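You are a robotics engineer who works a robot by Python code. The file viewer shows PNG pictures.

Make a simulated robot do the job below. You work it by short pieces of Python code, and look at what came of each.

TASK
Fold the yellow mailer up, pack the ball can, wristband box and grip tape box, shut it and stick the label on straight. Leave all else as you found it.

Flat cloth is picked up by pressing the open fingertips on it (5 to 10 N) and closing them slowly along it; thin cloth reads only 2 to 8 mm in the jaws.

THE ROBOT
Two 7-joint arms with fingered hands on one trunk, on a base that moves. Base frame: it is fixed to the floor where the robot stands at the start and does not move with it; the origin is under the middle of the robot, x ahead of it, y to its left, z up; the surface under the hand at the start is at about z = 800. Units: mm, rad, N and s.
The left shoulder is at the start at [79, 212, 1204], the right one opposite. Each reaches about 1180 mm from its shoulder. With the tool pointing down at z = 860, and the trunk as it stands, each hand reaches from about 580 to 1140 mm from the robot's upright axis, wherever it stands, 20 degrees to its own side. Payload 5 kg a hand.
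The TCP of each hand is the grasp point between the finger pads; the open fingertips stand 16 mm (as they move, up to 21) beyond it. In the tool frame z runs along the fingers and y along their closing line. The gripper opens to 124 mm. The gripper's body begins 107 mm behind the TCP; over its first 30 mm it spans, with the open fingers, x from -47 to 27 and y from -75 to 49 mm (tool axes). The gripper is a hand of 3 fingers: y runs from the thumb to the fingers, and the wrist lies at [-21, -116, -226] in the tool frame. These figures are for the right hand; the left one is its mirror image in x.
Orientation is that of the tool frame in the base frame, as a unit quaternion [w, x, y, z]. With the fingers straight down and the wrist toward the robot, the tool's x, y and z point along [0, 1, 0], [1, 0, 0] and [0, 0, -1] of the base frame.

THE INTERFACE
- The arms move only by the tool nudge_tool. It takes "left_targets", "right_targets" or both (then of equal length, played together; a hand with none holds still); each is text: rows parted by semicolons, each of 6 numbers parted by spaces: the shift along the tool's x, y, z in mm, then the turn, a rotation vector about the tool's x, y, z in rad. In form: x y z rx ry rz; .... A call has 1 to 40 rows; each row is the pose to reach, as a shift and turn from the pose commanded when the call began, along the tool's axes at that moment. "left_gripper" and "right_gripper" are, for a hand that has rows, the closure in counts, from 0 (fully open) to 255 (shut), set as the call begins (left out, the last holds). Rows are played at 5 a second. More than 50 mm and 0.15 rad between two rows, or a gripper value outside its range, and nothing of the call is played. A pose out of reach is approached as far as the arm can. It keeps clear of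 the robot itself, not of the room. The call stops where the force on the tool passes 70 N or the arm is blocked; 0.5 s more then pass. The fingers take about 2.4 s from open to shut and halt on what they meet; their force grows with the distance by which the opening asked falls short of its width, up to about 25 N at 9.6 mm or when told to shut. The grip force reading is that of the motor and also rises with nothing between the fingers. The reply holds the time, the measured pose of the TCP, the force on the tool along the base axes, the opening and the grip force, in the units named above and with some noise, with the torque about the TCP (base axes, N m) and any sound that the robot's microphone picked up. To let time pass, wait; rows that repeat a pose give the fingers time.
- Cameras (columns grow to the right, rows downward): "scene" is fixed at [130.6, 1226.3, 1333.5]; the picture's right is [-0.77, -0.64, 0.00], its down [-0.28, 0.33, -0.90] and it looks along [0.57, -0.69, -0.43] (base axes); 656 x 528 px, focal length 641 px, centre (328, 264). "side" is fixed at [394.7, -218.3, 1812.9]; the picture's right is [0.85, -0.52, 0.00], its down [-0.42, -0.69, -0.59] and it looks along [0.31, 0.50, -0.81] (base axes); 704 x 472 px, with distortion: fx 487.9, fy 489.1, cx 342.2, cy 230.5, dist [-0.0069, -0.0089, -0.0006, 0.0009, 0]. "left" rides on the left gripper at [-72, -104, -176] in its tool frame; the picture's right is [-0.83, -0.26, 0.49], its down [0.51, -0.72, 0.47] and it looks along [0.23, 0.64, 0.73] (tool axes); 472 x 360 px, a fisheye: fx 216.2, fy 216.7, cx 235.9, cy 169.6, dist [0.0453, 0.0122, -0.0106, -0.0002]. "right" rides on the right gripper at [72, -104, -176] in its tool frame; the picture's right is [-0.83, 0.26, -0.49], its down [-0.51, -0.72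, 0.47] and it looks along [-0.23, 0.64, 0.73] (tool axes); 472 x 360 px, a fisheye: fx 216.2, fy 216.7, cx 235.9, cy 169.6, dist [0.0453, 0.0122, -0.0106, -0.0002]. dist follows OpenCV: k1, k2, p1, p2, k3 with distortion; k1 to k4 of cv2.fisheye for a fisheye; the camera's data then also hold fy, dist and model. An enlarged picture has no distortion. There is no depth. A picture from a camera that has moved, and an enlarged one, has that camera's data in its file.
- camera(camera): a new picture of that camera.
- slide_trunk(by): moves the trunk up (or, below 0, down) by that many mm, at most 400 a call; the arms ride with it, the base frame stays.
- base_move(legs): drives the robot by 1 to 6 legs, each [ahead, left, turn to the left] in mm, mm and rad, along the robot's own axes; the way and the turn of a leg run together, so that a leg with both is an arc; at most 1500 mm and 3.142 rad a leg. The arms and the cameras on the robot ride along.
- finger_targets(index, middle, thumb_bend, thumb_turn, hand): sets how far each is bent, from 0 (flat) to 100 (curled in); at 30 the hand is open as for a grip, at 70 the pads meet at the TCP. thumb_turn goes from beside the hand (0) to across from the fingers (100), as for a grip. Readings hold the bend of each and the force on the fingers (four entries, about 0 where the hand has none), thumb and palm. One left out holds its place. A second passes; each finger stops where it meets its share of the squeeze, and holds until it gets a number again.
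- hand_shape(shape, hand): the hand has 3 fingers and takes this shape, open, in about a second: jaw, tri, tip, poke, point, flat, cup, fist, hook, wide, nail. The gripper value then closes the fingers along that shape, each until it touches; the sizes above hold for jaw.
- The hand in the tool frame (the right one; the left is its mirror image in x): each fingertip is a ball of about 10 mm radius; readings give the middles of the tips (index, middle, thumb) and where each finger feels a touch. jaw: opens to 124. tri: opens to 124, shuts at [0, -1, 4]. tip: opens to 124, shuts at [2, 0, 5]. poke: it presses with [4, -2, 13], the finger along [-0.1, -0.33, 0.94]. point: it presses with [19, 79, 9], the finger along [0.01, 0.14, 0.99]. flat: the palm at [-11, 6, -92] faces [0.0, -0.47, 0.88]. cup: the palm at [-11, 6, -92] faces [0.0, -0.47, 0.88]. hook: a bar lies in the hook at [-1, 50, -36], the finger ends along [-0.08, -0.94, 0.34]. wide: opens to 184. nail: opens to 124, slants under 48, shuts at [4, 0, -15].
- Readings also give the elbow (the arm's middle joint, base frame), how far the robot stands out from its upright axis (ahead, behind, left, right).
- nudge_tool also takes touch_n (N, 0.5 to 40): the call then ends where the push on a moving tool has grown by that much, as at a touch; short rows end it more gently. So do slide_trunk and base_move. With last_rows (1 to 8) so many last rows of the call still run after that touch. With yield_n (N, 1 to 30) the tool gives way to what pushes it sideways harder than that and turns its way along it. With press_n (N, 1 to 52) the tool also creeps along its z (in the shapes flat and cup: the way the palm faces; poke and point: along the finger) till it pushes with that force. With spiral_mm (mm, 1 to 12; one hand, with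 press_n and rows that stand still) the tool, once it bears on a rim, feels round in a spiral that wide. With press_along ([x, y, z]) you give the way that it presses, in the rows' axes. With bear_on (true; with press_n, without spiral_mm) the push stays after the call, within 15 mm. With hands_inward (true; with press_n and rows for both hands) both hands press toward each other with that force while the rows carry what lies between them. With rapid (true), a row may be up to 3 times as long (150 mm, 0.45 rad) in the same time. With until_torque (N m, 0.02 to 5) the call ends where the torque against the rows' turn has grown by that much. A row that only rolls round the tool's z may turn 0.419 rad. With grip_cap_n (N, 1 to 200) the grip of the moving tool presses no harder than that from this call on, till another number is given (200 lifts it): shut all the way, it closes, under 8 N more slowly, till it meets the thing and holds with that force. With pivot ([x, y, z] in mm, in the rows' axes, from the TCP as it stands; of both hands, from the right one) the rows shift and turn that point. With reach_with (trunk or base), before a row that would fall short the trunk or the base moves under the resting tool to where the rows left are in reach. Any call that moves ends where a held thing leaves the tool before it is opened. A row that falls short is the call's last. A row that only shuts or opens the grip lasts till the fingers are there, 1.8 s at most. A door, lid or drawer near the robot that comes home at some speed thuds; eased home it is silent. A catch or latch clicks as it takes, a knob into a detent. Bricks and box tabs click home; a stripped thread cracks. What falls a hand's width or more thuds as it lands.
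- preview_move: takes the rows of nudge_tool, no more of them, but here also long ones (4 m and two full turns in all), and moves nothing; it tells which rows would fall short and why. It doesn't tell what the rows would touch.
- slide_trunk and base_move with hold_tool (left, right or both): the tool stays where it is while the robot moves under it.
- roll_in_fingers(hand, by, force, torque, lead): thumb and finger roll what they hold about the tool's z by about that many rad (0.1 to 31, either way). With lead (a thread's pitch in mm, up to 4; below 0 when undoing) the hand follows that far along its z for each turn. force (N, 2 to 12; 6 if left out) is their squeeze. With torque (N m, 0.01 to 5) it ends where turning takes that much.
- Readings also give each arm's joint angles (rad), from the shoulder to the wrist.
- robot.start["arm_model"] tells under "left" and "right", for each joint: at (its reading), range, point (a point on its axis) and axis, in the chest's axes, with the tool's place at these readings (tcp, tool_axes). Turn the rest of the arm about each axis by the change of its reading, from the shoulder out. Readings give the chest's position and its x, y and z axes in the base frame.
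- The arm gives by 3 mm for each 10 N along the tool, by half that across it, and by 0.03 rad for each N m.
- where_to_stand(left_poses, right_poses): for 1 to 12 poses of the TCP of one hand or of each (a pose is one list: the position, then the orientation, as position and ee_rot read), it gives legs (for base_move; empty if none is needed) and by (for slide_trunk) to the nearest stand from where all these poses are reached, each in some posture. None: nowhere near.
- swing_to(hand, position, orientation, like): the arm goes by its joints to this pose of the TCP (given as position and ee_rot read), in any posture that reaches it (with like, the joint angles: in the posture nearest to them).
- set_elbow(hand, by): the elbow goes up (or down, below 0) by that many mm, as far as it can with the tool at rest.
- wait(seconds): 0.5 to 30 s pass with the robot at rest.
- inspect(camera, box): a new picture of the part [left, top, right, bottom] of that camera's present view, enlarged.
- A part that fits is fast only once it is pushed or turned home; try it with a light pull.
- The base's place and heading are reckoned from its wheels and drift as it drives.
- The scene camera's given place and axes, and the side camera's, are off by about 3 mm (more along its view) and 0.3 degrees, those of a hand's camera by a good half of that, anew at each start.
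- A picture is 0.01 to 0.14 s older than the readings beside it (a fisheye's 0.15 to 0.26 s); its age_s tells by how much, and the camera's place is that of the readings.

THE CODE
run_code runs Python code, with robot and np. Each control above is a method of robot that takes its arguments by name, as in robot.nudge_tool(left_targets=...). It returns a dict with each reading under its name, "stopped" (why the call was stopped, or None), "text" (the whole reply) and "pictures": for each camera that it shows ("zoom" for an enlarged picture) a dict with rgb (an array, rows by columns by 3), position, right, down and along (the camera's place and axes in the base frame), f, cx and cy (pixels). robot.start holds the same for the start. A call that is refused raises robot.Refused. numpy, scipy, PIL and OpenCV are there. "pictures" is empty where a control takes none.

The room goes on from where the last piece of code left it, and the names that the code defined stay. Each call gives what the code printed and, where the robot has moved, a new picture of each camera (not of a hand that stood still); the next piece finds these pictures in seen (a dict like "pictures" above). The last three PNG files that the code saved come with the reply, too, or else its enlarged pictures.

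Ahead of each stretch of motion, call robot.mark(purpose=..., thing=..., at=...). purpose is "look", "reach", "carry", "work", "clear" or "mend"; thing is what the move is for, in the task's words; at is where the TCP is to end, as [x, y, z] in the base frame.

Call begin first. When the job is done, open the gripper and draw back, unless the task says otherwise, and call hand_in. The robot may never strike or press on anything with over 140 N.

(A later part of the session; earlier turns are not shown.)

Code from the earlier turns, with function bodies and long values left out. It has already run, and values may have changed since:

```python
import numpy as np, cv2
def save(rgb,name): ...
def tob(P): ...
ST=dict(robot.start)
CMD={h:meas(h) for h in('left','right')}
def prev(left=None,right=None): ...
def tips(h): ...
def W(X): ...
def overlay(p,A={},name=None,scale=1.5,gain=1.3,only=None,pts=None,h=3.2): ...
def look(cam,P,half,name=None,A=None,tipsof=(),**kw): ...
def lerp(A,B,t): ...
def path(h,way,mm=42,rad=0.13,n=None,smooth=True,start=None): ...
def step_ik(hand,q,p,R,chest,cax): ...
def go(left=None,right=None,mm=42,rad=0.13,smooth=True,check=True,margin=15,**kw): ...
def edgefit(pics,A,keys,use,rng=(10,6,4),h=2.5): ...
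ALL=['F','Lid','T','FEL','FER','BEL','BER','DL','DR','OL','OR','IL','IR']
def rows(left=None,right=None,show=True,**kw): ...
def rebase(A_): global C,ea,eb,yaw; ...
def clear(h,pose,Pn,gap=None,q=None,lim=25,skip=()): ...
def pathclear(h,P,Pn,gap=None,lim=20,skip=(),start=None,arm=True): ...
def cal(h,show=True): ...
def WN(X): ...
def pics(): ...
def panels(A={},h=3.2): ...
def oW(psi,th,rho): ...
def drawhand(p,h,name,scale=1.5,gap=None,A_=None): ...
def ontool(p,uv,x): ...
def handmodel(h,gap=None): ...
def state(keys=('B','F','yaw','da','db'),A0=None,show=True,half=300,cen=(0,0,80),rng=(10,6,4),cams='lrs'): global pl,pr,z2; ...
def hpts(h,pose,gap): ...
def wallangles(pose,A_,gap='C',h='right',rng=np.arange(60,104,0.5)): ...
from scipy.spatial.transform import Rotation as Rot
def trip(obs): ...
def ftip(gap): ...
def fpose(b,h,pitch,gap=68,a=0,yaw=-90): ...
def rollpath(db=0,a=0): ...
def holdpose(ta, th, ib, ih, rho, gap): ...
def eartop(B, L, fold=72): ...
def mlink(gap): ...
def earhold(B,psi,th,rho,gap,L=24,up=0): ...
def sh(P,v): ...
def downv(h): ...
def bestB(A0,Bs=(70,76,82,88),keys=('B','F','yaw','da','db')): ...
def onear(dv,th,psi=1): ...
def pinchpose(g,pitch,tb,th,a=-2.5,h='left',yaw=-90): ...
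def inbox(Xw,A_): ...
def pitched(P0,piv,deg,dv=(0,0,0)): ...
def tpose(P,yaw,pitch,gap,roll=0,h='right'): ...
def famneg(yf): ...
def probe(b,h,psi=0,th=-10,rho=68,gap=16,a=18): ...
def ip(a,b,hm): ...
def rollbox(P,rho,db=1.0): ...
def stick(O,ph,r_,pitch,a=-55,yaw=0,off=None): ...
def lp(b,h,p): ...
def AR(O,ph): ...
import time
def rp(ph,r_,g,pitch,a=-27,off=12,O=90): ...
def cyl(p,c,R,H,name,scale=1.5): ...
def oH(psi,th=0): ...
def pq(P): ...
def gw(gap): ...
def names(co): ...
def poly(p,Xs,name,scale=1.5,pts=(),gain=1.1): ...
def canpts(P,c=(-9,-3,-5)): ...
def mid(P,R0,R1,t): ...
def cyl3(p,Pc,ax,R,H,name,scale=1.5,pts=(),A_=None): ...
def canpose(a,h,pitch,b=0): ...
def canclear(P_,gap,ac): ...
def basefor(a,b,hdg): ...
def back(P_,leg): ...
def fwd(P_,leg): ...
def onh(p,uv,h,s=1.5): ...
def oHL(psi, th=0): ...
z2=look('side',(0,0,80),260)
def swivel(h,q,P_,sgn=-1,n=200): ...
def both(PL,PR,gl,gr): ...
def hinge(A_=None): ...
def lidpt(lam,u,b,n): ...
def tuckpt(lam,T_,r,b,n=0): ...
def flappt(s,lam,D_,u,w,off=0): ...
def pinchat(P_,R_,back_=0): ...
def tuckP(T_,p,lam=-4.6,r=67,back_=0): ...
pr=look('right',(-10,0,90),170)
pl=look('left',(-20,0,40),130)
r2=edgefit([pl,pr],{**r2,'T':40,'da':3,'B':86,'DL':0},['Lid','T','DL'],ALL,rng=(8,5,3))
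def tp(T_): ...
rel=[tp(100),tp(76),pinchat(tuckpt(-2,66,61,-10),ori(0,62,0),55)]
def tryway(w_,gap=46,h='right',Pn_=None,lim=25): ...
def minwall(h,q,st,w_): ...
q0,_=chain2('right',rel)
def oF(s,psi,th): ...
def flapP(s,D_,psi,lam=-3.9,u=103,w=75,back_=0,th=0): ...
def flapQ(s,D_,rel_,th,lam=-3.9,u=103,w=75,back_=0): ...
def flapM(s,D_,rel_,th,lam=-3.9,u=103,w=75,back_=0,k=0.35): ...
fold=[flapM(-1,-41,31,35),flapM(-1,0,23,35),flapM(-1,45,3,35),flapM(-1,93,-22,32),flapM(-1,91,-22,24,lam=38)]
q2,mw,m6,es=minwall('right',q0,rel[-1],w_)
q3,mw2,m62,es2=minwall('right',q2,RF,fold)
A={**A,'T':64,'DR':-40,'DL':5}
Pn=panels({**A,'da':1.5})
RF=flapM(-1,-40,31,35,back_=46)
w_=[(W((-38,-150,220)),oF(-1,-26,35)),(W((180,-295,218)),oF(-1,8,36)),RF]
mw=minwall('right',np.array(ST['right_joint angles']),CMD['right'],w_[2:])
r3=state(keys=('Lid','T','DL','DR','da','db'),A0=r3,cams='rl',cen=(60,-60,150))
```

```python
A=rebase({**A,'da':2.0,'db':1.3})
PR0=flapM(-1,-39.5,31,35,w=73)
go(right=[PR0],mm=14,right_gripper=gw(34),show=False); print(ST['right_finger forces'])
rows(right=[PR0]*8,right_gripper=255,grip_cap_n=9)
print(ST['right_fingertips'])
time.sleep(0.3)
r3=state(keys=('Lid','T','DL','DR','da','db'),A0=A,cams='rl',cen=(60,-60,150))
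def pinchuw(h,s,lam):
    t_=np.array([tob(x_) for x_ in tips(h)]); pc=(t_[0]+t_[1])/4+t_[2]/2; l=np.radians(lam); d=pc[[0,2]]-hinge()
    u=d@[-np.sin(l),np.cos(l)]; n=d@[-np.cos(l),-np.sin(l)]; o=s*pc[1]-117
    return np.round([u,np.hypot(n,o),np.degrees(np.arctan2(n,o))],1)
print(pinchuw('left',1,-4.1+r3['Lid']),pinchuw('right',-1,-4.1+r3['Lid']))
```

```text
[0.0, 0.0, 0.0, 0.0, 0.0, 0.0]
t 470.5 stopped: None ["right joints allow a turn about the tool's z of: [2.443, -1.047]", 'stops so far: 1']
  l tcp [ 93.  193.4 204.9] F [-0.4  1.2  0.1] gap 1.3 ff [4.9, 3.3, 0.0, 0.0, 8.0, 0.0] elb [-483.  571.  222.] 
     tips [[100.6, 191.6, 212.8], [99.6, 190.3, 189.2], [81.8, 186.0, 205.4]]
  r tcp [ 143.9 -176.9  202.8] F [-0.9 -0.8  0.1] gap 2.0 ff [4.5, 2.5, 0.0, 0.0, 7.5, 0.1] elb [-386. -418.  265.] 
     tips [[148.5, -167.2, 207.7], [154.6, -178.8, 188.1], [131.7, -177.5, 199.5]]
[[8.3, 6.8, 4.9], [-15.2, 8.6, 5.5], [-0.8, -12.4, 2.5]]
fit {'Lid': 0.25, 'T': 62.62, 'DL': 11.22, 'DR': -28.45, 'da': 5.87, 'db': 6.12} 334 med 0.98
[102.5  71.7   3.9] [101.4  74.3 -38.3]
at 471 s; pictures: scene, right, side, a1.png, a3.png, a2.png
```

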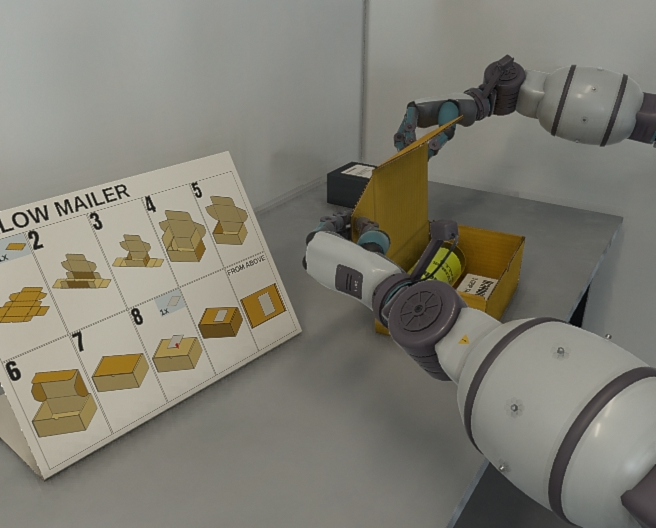

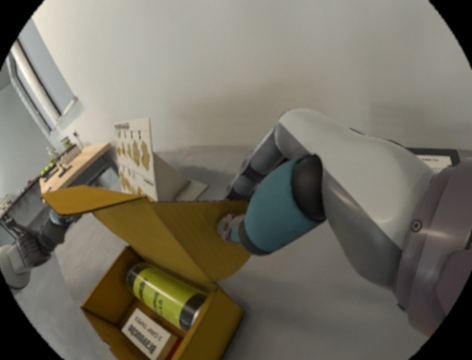

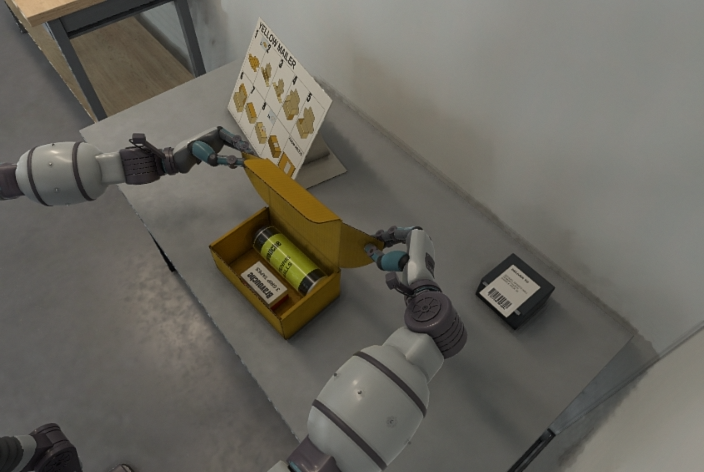

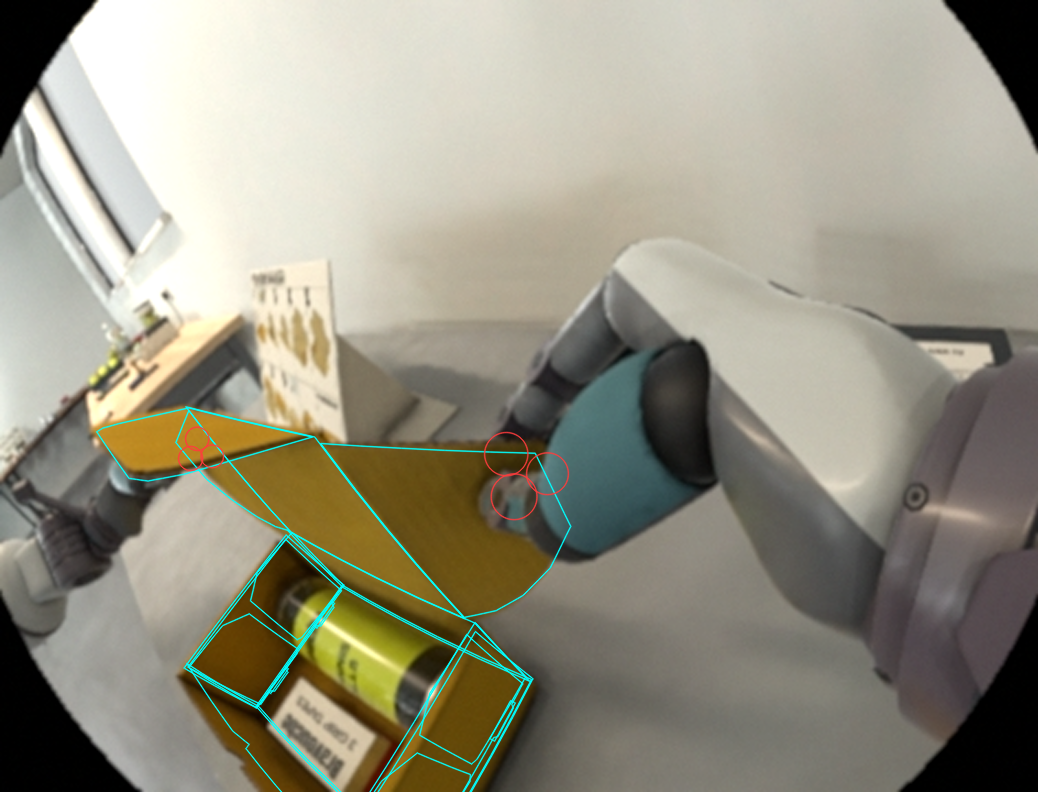

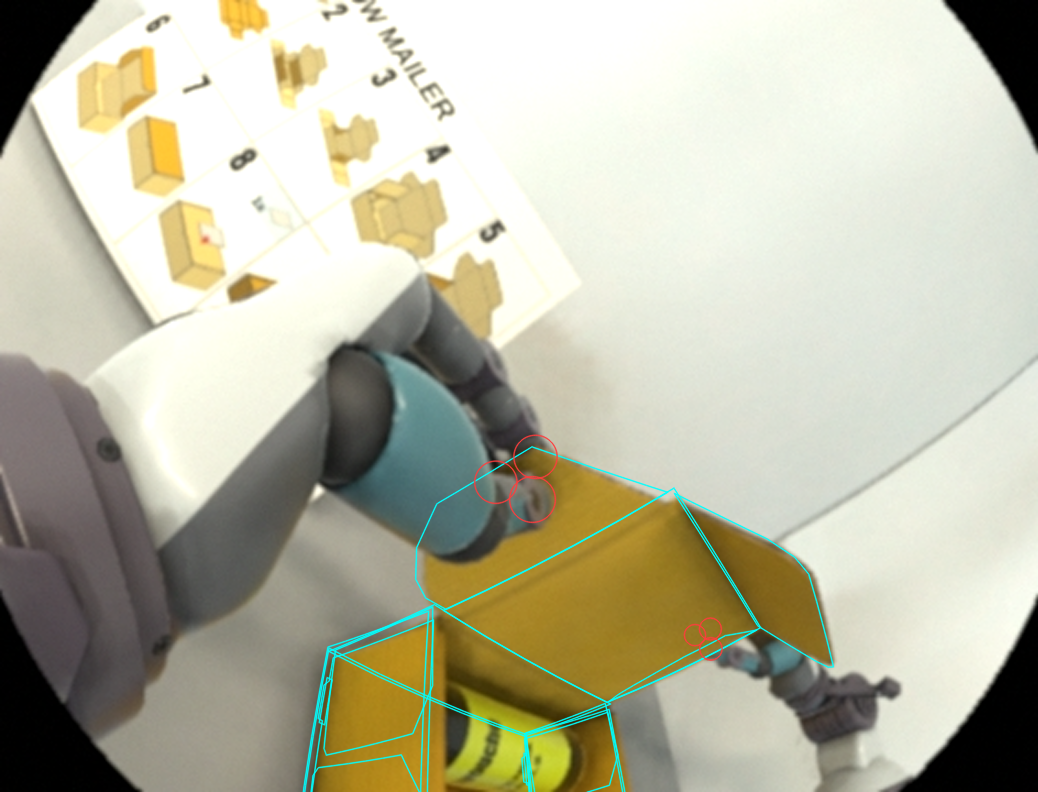

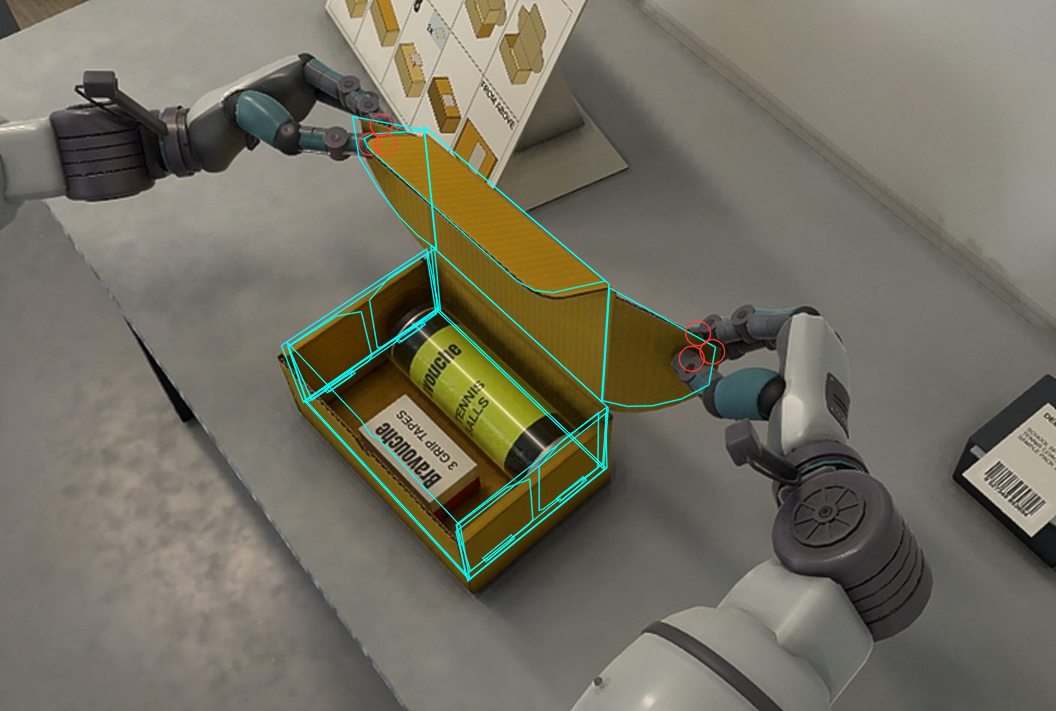

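```python
r3=edgefit([pl,pr],{**A,'yaw':0.8,'DR':-38,'DL':4},['yaw','da','db','Lid','DL','DR'],ALL,rng=(6,4,3))
N_=18; ts=np.arange(1,N_+1)/N_
def foldR(t): D_=-39+t*133; return flapM(-1,D_,np.interp(D_,[-39,0,45,94],[31,23,3,-23]),np.interp(D_,[45,94],[35,32]),w=73.5)
def foldL(t,th1): D_=2+t*92; return flapM(1,D_,np.interp(D_,[2,45,94],[18,0,-24]),th1*t,w=73.5,k=1)
for th1 in(0,15,28):
    PL=[foldL(t) if False else foldL(t,th1) for t in ts]; PR=[foldR(t) for t in ts]
    ls=np.linspace(-3.9,38,9)[1:]
    PL2=[flapM(1,92,-22,np.interp(l,[-4,38],[th1,20]),lam=l,w=73.5,k=1) for l in ls]; PR2=[flapM(-1,92,-21,np.interp(l,[-4,38],[32,22]),lam=l,w=73.5) for l in ls]
    q=np.array(ST['left_joint angles']); qq=[]
    for P_ in PL+PL2: q=step_ik('left',q,*P_,ST['chest position'],ST['chest axes'])[0]; qq.append(q)
    qq=np.array(qq); print(th1,qq[::3,5].round(2),np.abs(np.diff(qq,axis=0)).max().round(2),qq[-1].round(1),both(PL+PL2,PR+PR2,2,2)[-10:],prev(left=PL+PL2,right=PR+PR2)['text'][:120].split('\n')[0])
    Pe=panels({**A,'DL':92,'DR':92,'Lid':42}); print(clear('left',PL2[-1],Pe,2,lim=20),clear('right',PR2[-1],Pe,2,lim=20))
print(minwall('right',np.array(ST['right_joint angles']),CMD['right'],PR)[1:3])
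```

```text
fit {'yaw': 1.31, 'da': 2.44, 'db': 0.15, 'Lid': -0.94, 'DL': 4.73, 'DR': -30.64} 291 med 0.71
0 [-0.02 -0.2  -0.34 -0.43 -0.46 -0.44 -0.46 -0.6  -0.72] 0.14 [ 0.1 -0.3 -0.3  2.  -0.9 -0.8  2. ] [111, 67, 69, 67, 65, 58, 53, 49, 47, 46] every row is in reach
{'FEL:middle': 14, 'DL:thumb': -3, 'DL:middle': 1, 'DL:index': 0, 'OL:middle': 11, 'IL:middle': 11} {'FER:middle': 15, 'DR:thumb': -3, 'DR:middle': 2, 'DR:index': 0, 'OR:middle': 12, 'IR:middle': 13}
15 [-0.03 -0.25 -0.47 -0.67 -0.84 -0.99 -1.08 -1.09 -1.08] 0.08 [ 0.3  0.  -0.5  2.  -0.8 -1.1  2.3] [91, 52, 54, 51, 50, 48, 47, 46, 46, 46] every row is in reach
{'FEL:middle': 14, 'DL:thumb': -3, 'DL:middle': 1, 'DL:index': 0, 'OL:middle': 11, 'IL:middle': 11} {'FER:middle': 15, 'DR:thumb': -3, 'DR:middle': 2, 'DR:index': 0, 'OR:middle': 12, 'IR:middle': 13}
28 [-0.04 -0.3  -0.58 -0.85 -1.11 -1.33 -1.43 -1.36 -1.28] 0.09 [ 0.4  0.2 -0.7  2.  -0.8 -1.3  2.5] [79, 39, 44, 44, 45, 45, 45, 45, 46, 46] every row is in reach
{'FEL:middle': 14, 'DL:thumb': -3, 'DL:middle': 1, 'DL:index': 0, 'OL:middle': 11, 'IL:middle': 11} {'FER:middle': 15, 'DR:thumb': -3, 'DR:middle': 2, 'DR:index': 0, 'OR:middle': 12, 'IR:middle': 13}
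(93, np.float64(0.55))
at 471 s; pictures: scene, side
```

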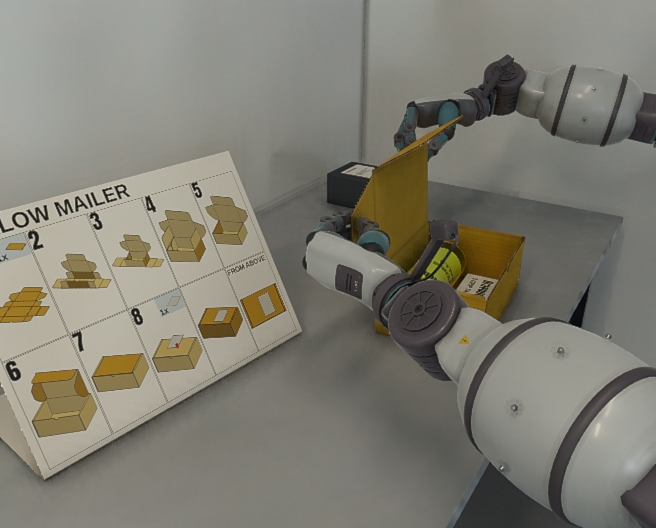

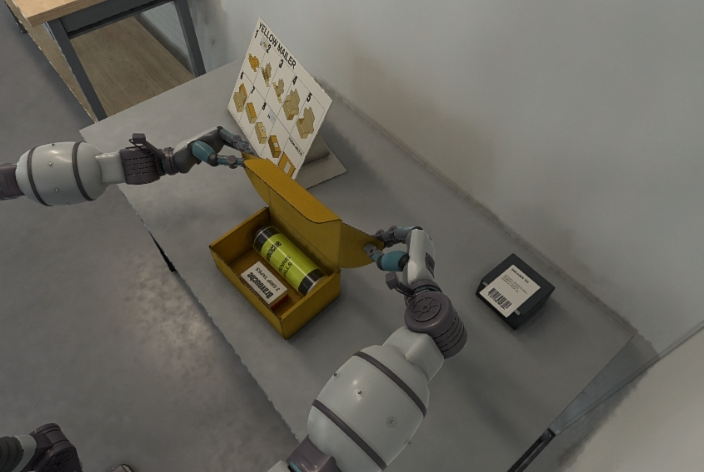

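```python
def fR(D_,lam=-3.9,u=101): return flapM(-1,D_,np.interp(D_,[-39,15,50,94],[31,30,10,-23]),np.interp(D_,[45,94],[35,32]),w=73.5,u=u,lam=lam)
def fL(D_,lam=-3.9,u=101): return flapM(1,D_,np.interp(D_,[2,15,50,94],[18,27,10,-24]),np.interp(D_,[2,94],[0,14]),w=72.5,k=1,u=u,lam=lam)
DRs=np.linspace(-39,48,13)[1:]; DLs=np.linspace(2,50,13)[1:]
PR=[fR(d) for d in DRs]; PL=[fL(d) for d in DLs]
print(minwall('right',np.array(ST['right_joint angles']),CMD['right'],PR)[1:3],prev(left=PL,right=PR)['text'][:120].split('\n')[0])
robot.mark(purpose='work',thing='dust flaps of the yellow mailer: fold them in',at=[float(v) for v in fR(94)[0]])
rows(left=PL,right=PR,left_gripper=255,right_gripper=255,grip_cap_n=16)
time.sleep(0.3)
r3=state(keys=('Lid','DL','DR','yaw','da','db'),A0={**r3,'DL':48,'DR':46},cams='rl',cen=(40,0,150))
```

```text
(99, np.float64(0.53)) every row is in reach
t 473.4 stopped: None ["left joints allow a turn about the tool's z of: [5.236, -2.443]", "right joints allow a turn about the tool's z of: [1.571, -5.934]", 'stops so far: 1']
  l tcp [ 36.3 166.1 206.2] F [0.1 2.1 0.7] gap 0.0 ff [9.0, 6.8, 0.0, 0.0, 14.3, 0.1] elb [-601.  356.   79.] 
     tips [[44.8, 168.9, 214.1], [42.6, 169.4, 191.1], [32.5, 155.5, 206.3]]
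  r tcp [  39.5 -168.9  208.3] F [ 0.8 -2.2  1.1] gap 1.2 ff [10.9, 3.8, 0.0, 0.1, 12.9, 0.0] elb [-558. -297.  102.] 
     tips [[50.4, -170.0, 212.6], [38.1, -177.1, 193.2], [35.7, -157.4, 207.4]]
fit {'Lid': 0.85, 'DL': 58.95, 'DR': 60.37, 'yaw': 0.31, 'da': 20.77, 'db': -6.38} 175 med 0.94
at 473 s; pictures: scene, right, left, side, a1.png, a3.png, a2.png
```

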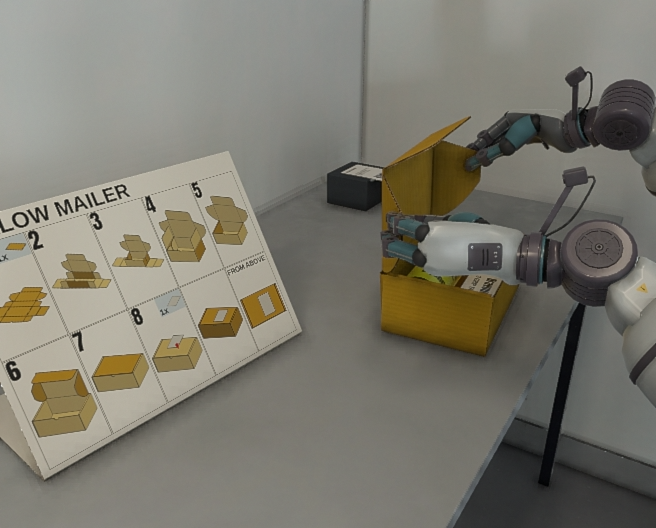

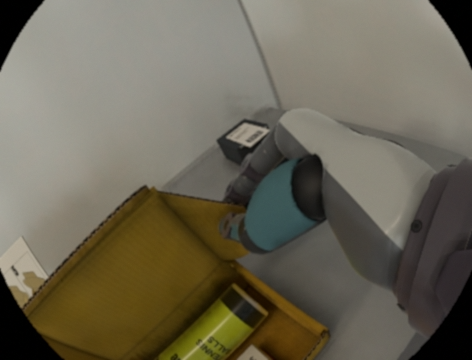

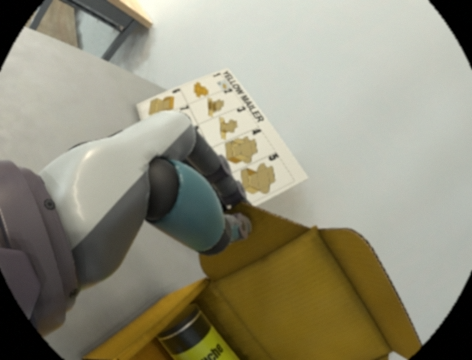

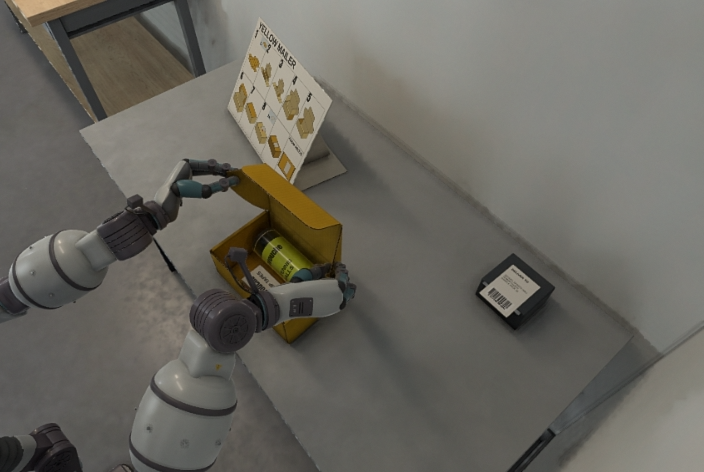

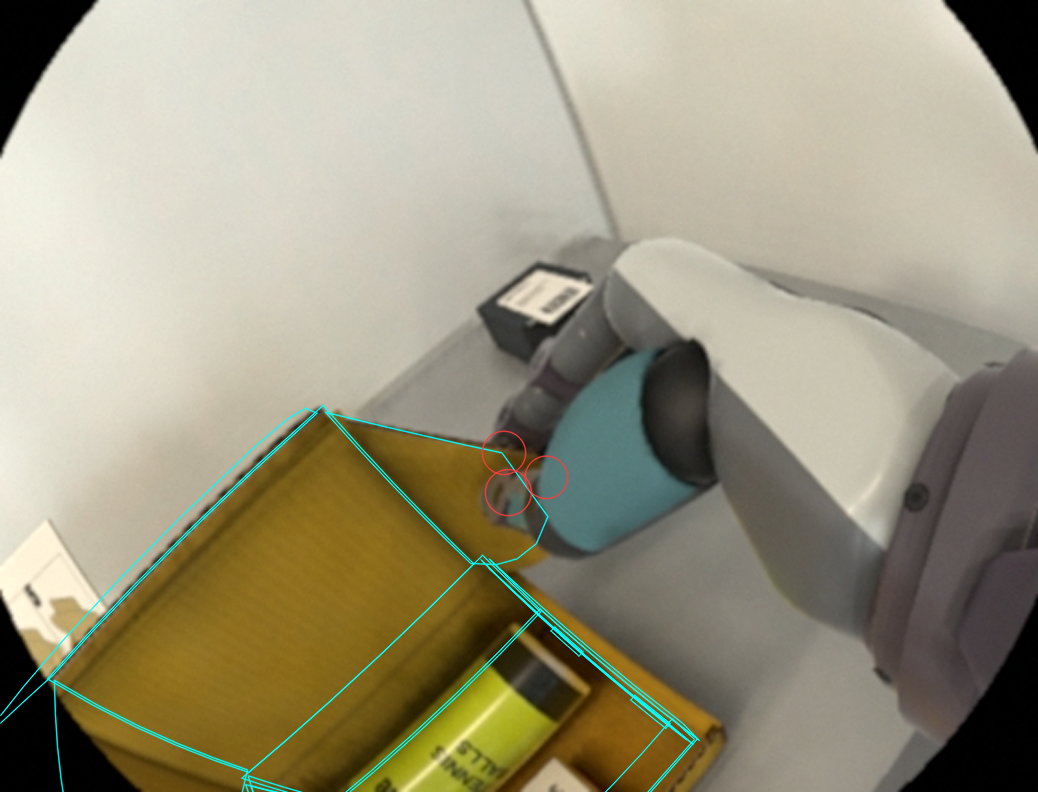

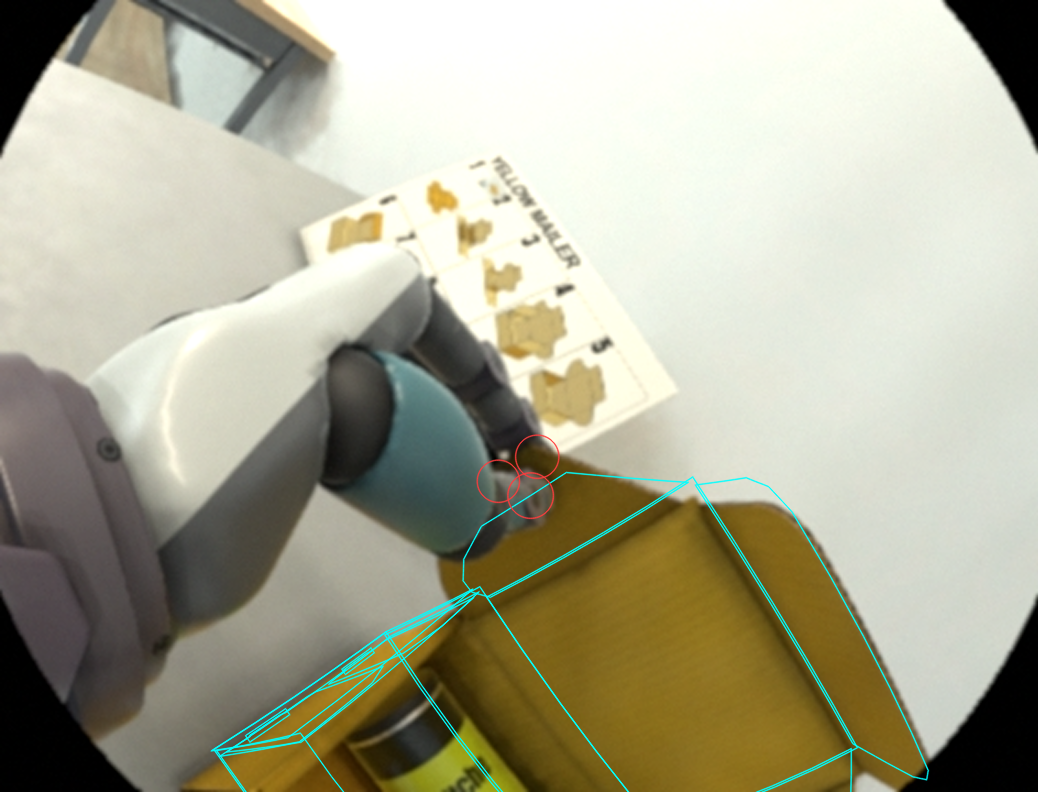

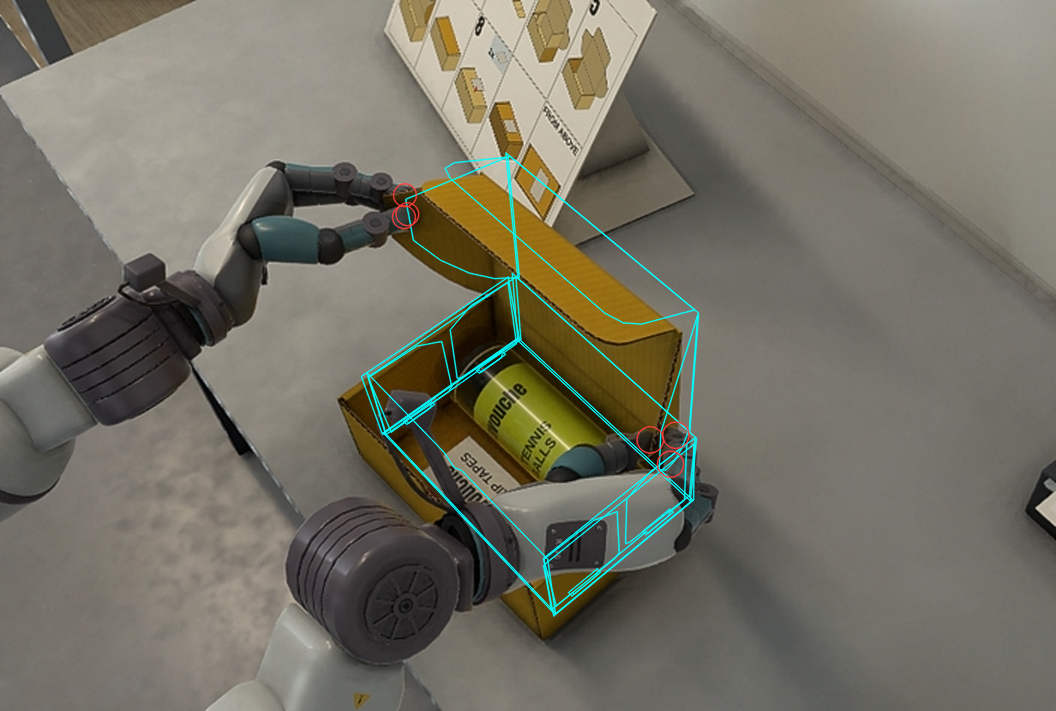

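```python
def multifit(ps,A0,keys,starts,rng=(8,5,3)):
    best=None
    import io,contextlib
    for s_ in starts:
        b_=io.StringIO()
        with contextlib.redirect_stdout(b_): f_=edgefit(ps,{**A0,**s_},keys,ALL,rng=rng)
        t_=b_.getvalue().split(); n_=int(t_[-3]); md=float(t_[-1]); sc=n_/(md+0.6)
        if best is None or sc>best[0]: best=(sc,f_,b_.getvalue())
    print(best[2].strip()); return best[1]
def show3(f_):
    t=tips('left')+tips('right'); overlay(pr,f_,'a1.png',scale=2.2,pts=t);overlay(pl,f_,'a3.png',scale=2.2,pts=t); overlay(z2,f_,'a2.png',scale=1.5,pts=t)
r3=multifit([pl,pr],{**A,'DL':42,'DR':55,'Lid':0},['Lid','DL','DR','yaw','da','db'],[{'da':da_,'db':db_,'yaw':yw} for da_,db_,yw in[(-5,-12,0),(0,-10,1),(-8,-8,0),(-3,-15,2)]])
show3(r3)
```

```text
fit {'Lid': 0.69, 'DL': 45.51, 'DR': 74.13, 'yaw': 1.75, 'da': 19.63, 'db': -21.85} 211 med 0.75
at 473 s; pictures: a1.png, a3.png, a2.png
```

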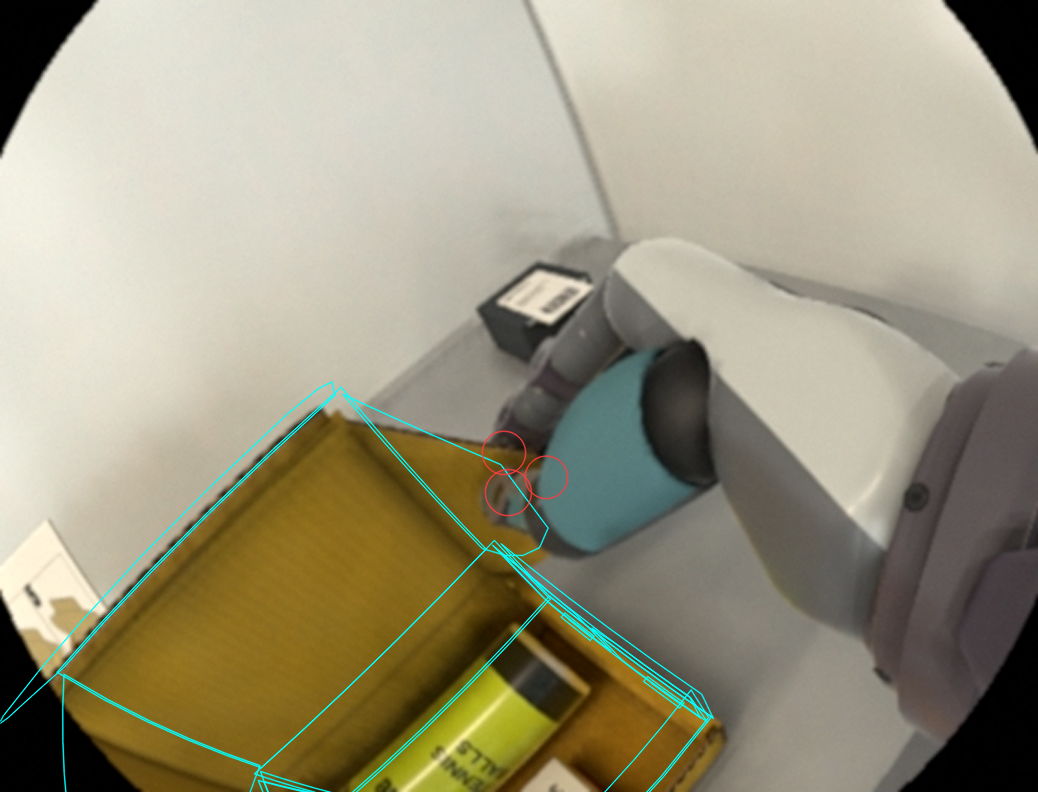

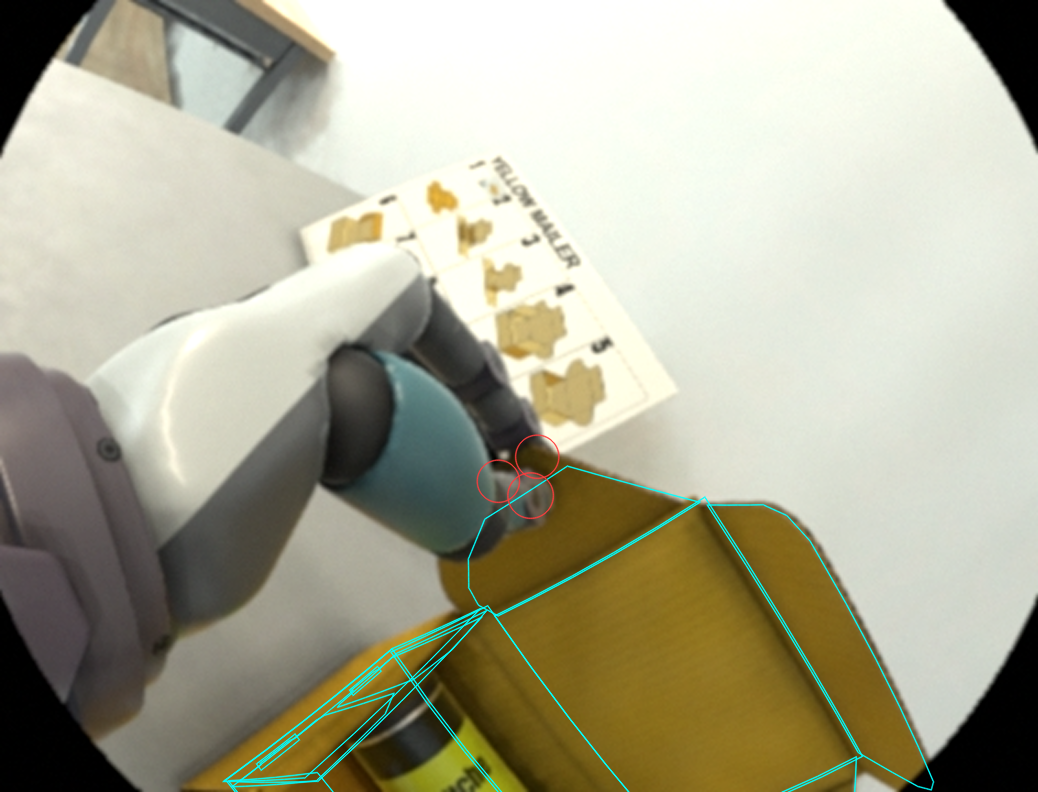

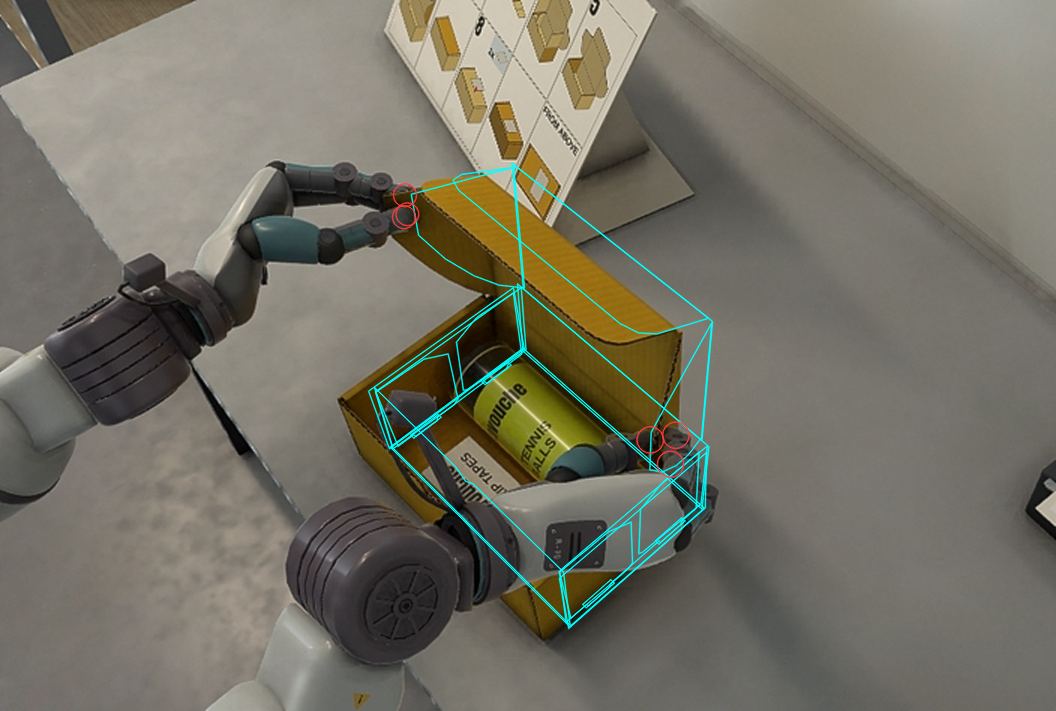

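```python
zs2=look('scene',(20,0,130),260)
r3=multifit([z2,zs2],{**A,'DL':42,'DR':55,'Lid':0},['Lid','DL','DR','yaw','da','db'],[{'da':da_,'db':db_,'yaw':yw} for da_,db_,yw in[(-5,-12,0),(-8,-8,0),(-3,-15,2)]])
show3(r3); overlay(zs2,r3,'a4.png')
r4=edgefit([pl,pr,z2,zs2],r3,['Lid','DL','DR','yaw','da','db'],ALL,rng=(4,3))
```

```text
fit {'Lid': 0.17, 'DL': 38.37, 'DR': 53.18, 'yaw': 1.91, 'da': -5.9, 'db': -14.55} 358 med 0.72
fit {'Lid': 0.13, 'DL': 39.33, 'DR': 53.42, 'yaw': 1.75, 'da': -5.99, 'db': -14.9} 491 med 0.75
at 473 s; pictures: a3.png, a2.png, a4.png
```

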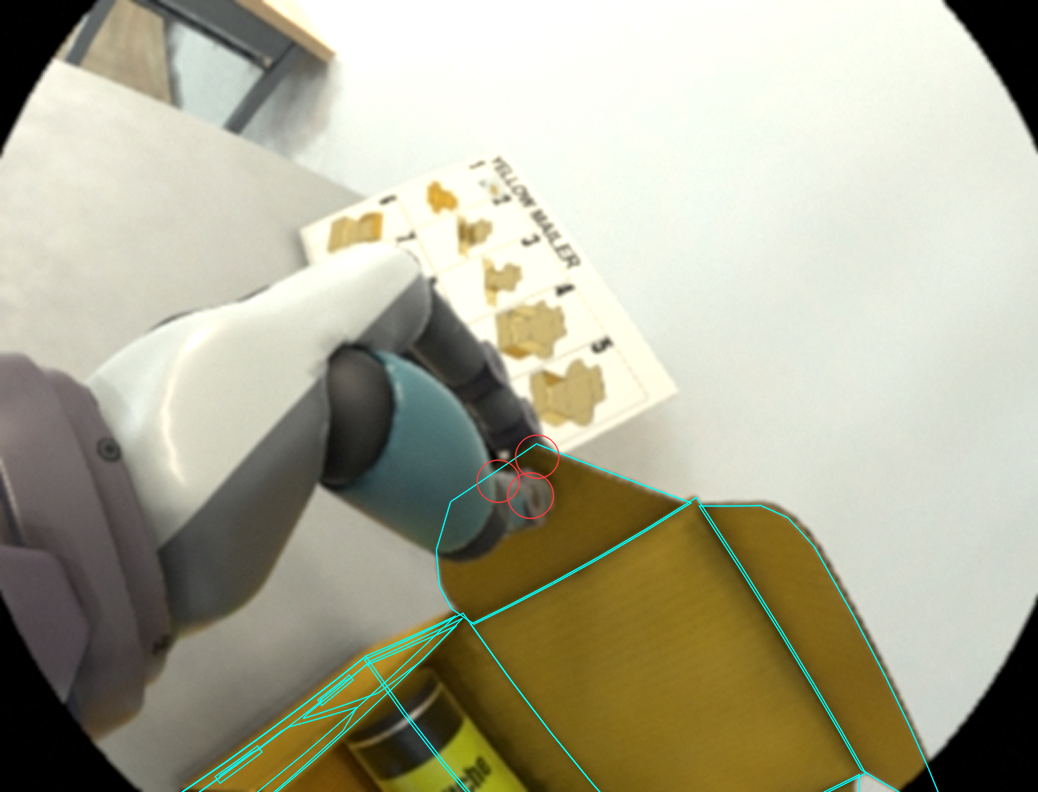

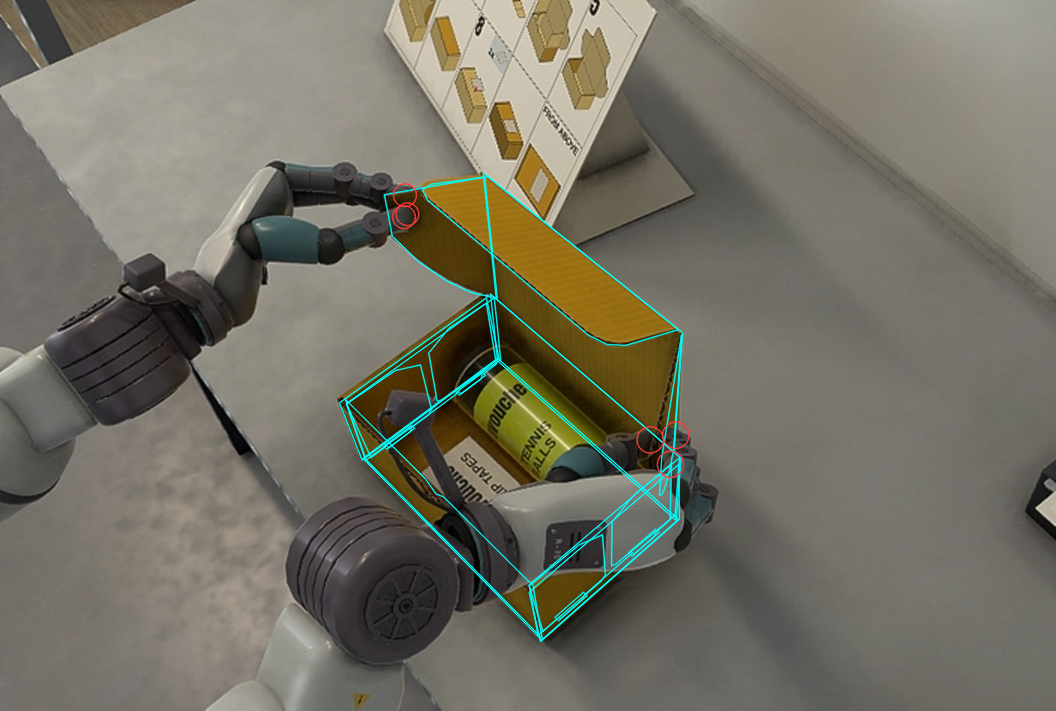

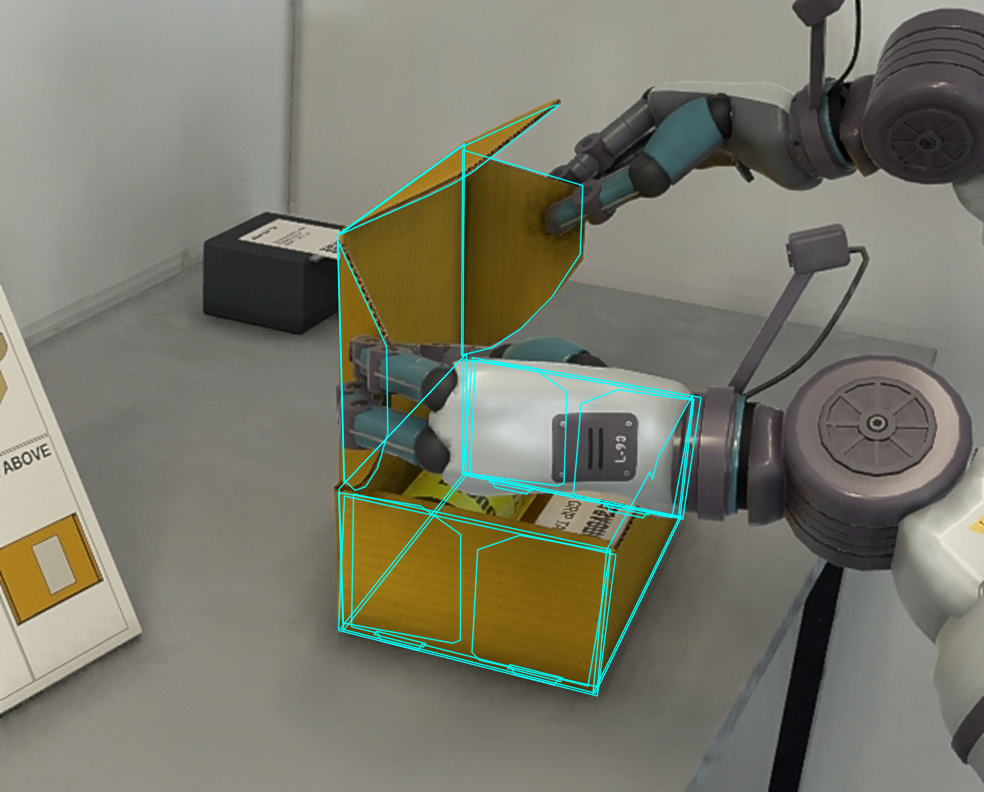

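```python
A=rebase(r4); uL=pinchuw('left',1,-4); uR=pinchuw('right',-1,-4); print(uL,uR)
cal('left'); cal('right')
def fR(D_,lam=-4,u=None,w=None): return flapM(-1,D_,np.interp(D_,[50,94],[6,-22]),np.interp(D_,[50,94],[35,32]),w=w or uR[1],u=u or uR[0]-1,lam=lam)
def fL(D_,lam=-4,u=None,w=None): return flapM(1,D_,np.interp(D_,[40,94],[18,-23]),np.interp(D_,[40,94],[7,14]),w=w or uL[1],k=1,u=u or uL[0]-1,lam=lam)
PR=[fR(d) for d in np.linspace(uR[2],95,9)[1:]]; PL=[fL(d) for d in np.linspace(uL[2],95,9)[1:]]
print([tob(P_[0]).round(0) for P_ in(CMD['left'],PL[0],CMD['right'],PR[0])],both(PL,PR,2,2),prev(left=PL,right=PR)['text'][:120].split('\n')[0])
rows(left=PL,right=PR)
time.sleep(0.3)
def st4(A0,keys=('Lid','DL','DR','yaw','da','db'),cen=(30,0,130),rng=(7,5,3),cams='lrsc'):
    global pl,pr,z2,zs2
    pl,pr=pics(); z2=look('side',cen,240); zs2=look('scene',cen,240); ps={'l':pl,'r':pr,'s':z2,'c':zs2}
    f_=edgefit([ps[c_] for c_ in cams],A0,list(keys),ALL,rng=rng); t=tips('left')+tips('right')
    a_=overlay(pr,f_,None,scale=2,pts=t); b_=overlay(pl,f_,None,scale=2,pts=t); save(np.hstack([b_,a_]),'a1.png'); overlay(z2,f_,'a2.png',pts=t); overlay(zs2,f_,'a3.png',pts=t)
    return f_
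r3=st4({**A,'DL':94,'DR':94})
```

```text
[100.8  75.   38.3] [100.9  64.9  57.5]
cmd-meas left [ 0.6 -1.1  0.2]
cmd-meas right [-1.6  2.2 -0.4]
[array([ 48., 179., 206.]), array([ 39., 172., 205.]), array([  39., -153.,  208.]), array([  35., -149.,  207.])] [233, 208, 183, 155, 127, 99, 70, 36] every row is in reach
t 475.5 stopped: None ["left joints allow a turn about the tool's z of: [6.283, -1.745]", "right joints allow a turn about the tool's z of: [1.396, -5.934]", 'stops so far: 1']
  l tcp [ 17.2 115.6 208.5] F [-0.3  6.7  2.8] gap 0.7 ff [14.9, 9.8, 0.0, 0.1, 18.2, 0.0] elb [-544.  341.   83.] 
     tips [[23.8, 119.2, 214.4], [19.7, 119.7, 192.3], [15.8, 100.7, 209.2]]
  r tcp [  26.8 -115.3  208.6] F [-0.2 -4.3  1. ] gap 1.0 ff [16.5, 3.1, 0.0, 0.0, 15.4, 0.0] elb [-554. -190.   84.] 
     tips [[37.0, -119.8, 213.0], [24.5, -120.7, 193.2], [26.4, -102.1, 208.9]]
fit {'Lid': 0.64, 'DL': 94.64, 'DR': 94.33, 'yaw': 0.53, 'da': -1.56, 'db': 0.28} 580 med 0.83
at 476 s; pictures: scene, right, left, side, a1.png, a2.png, a3.png
```

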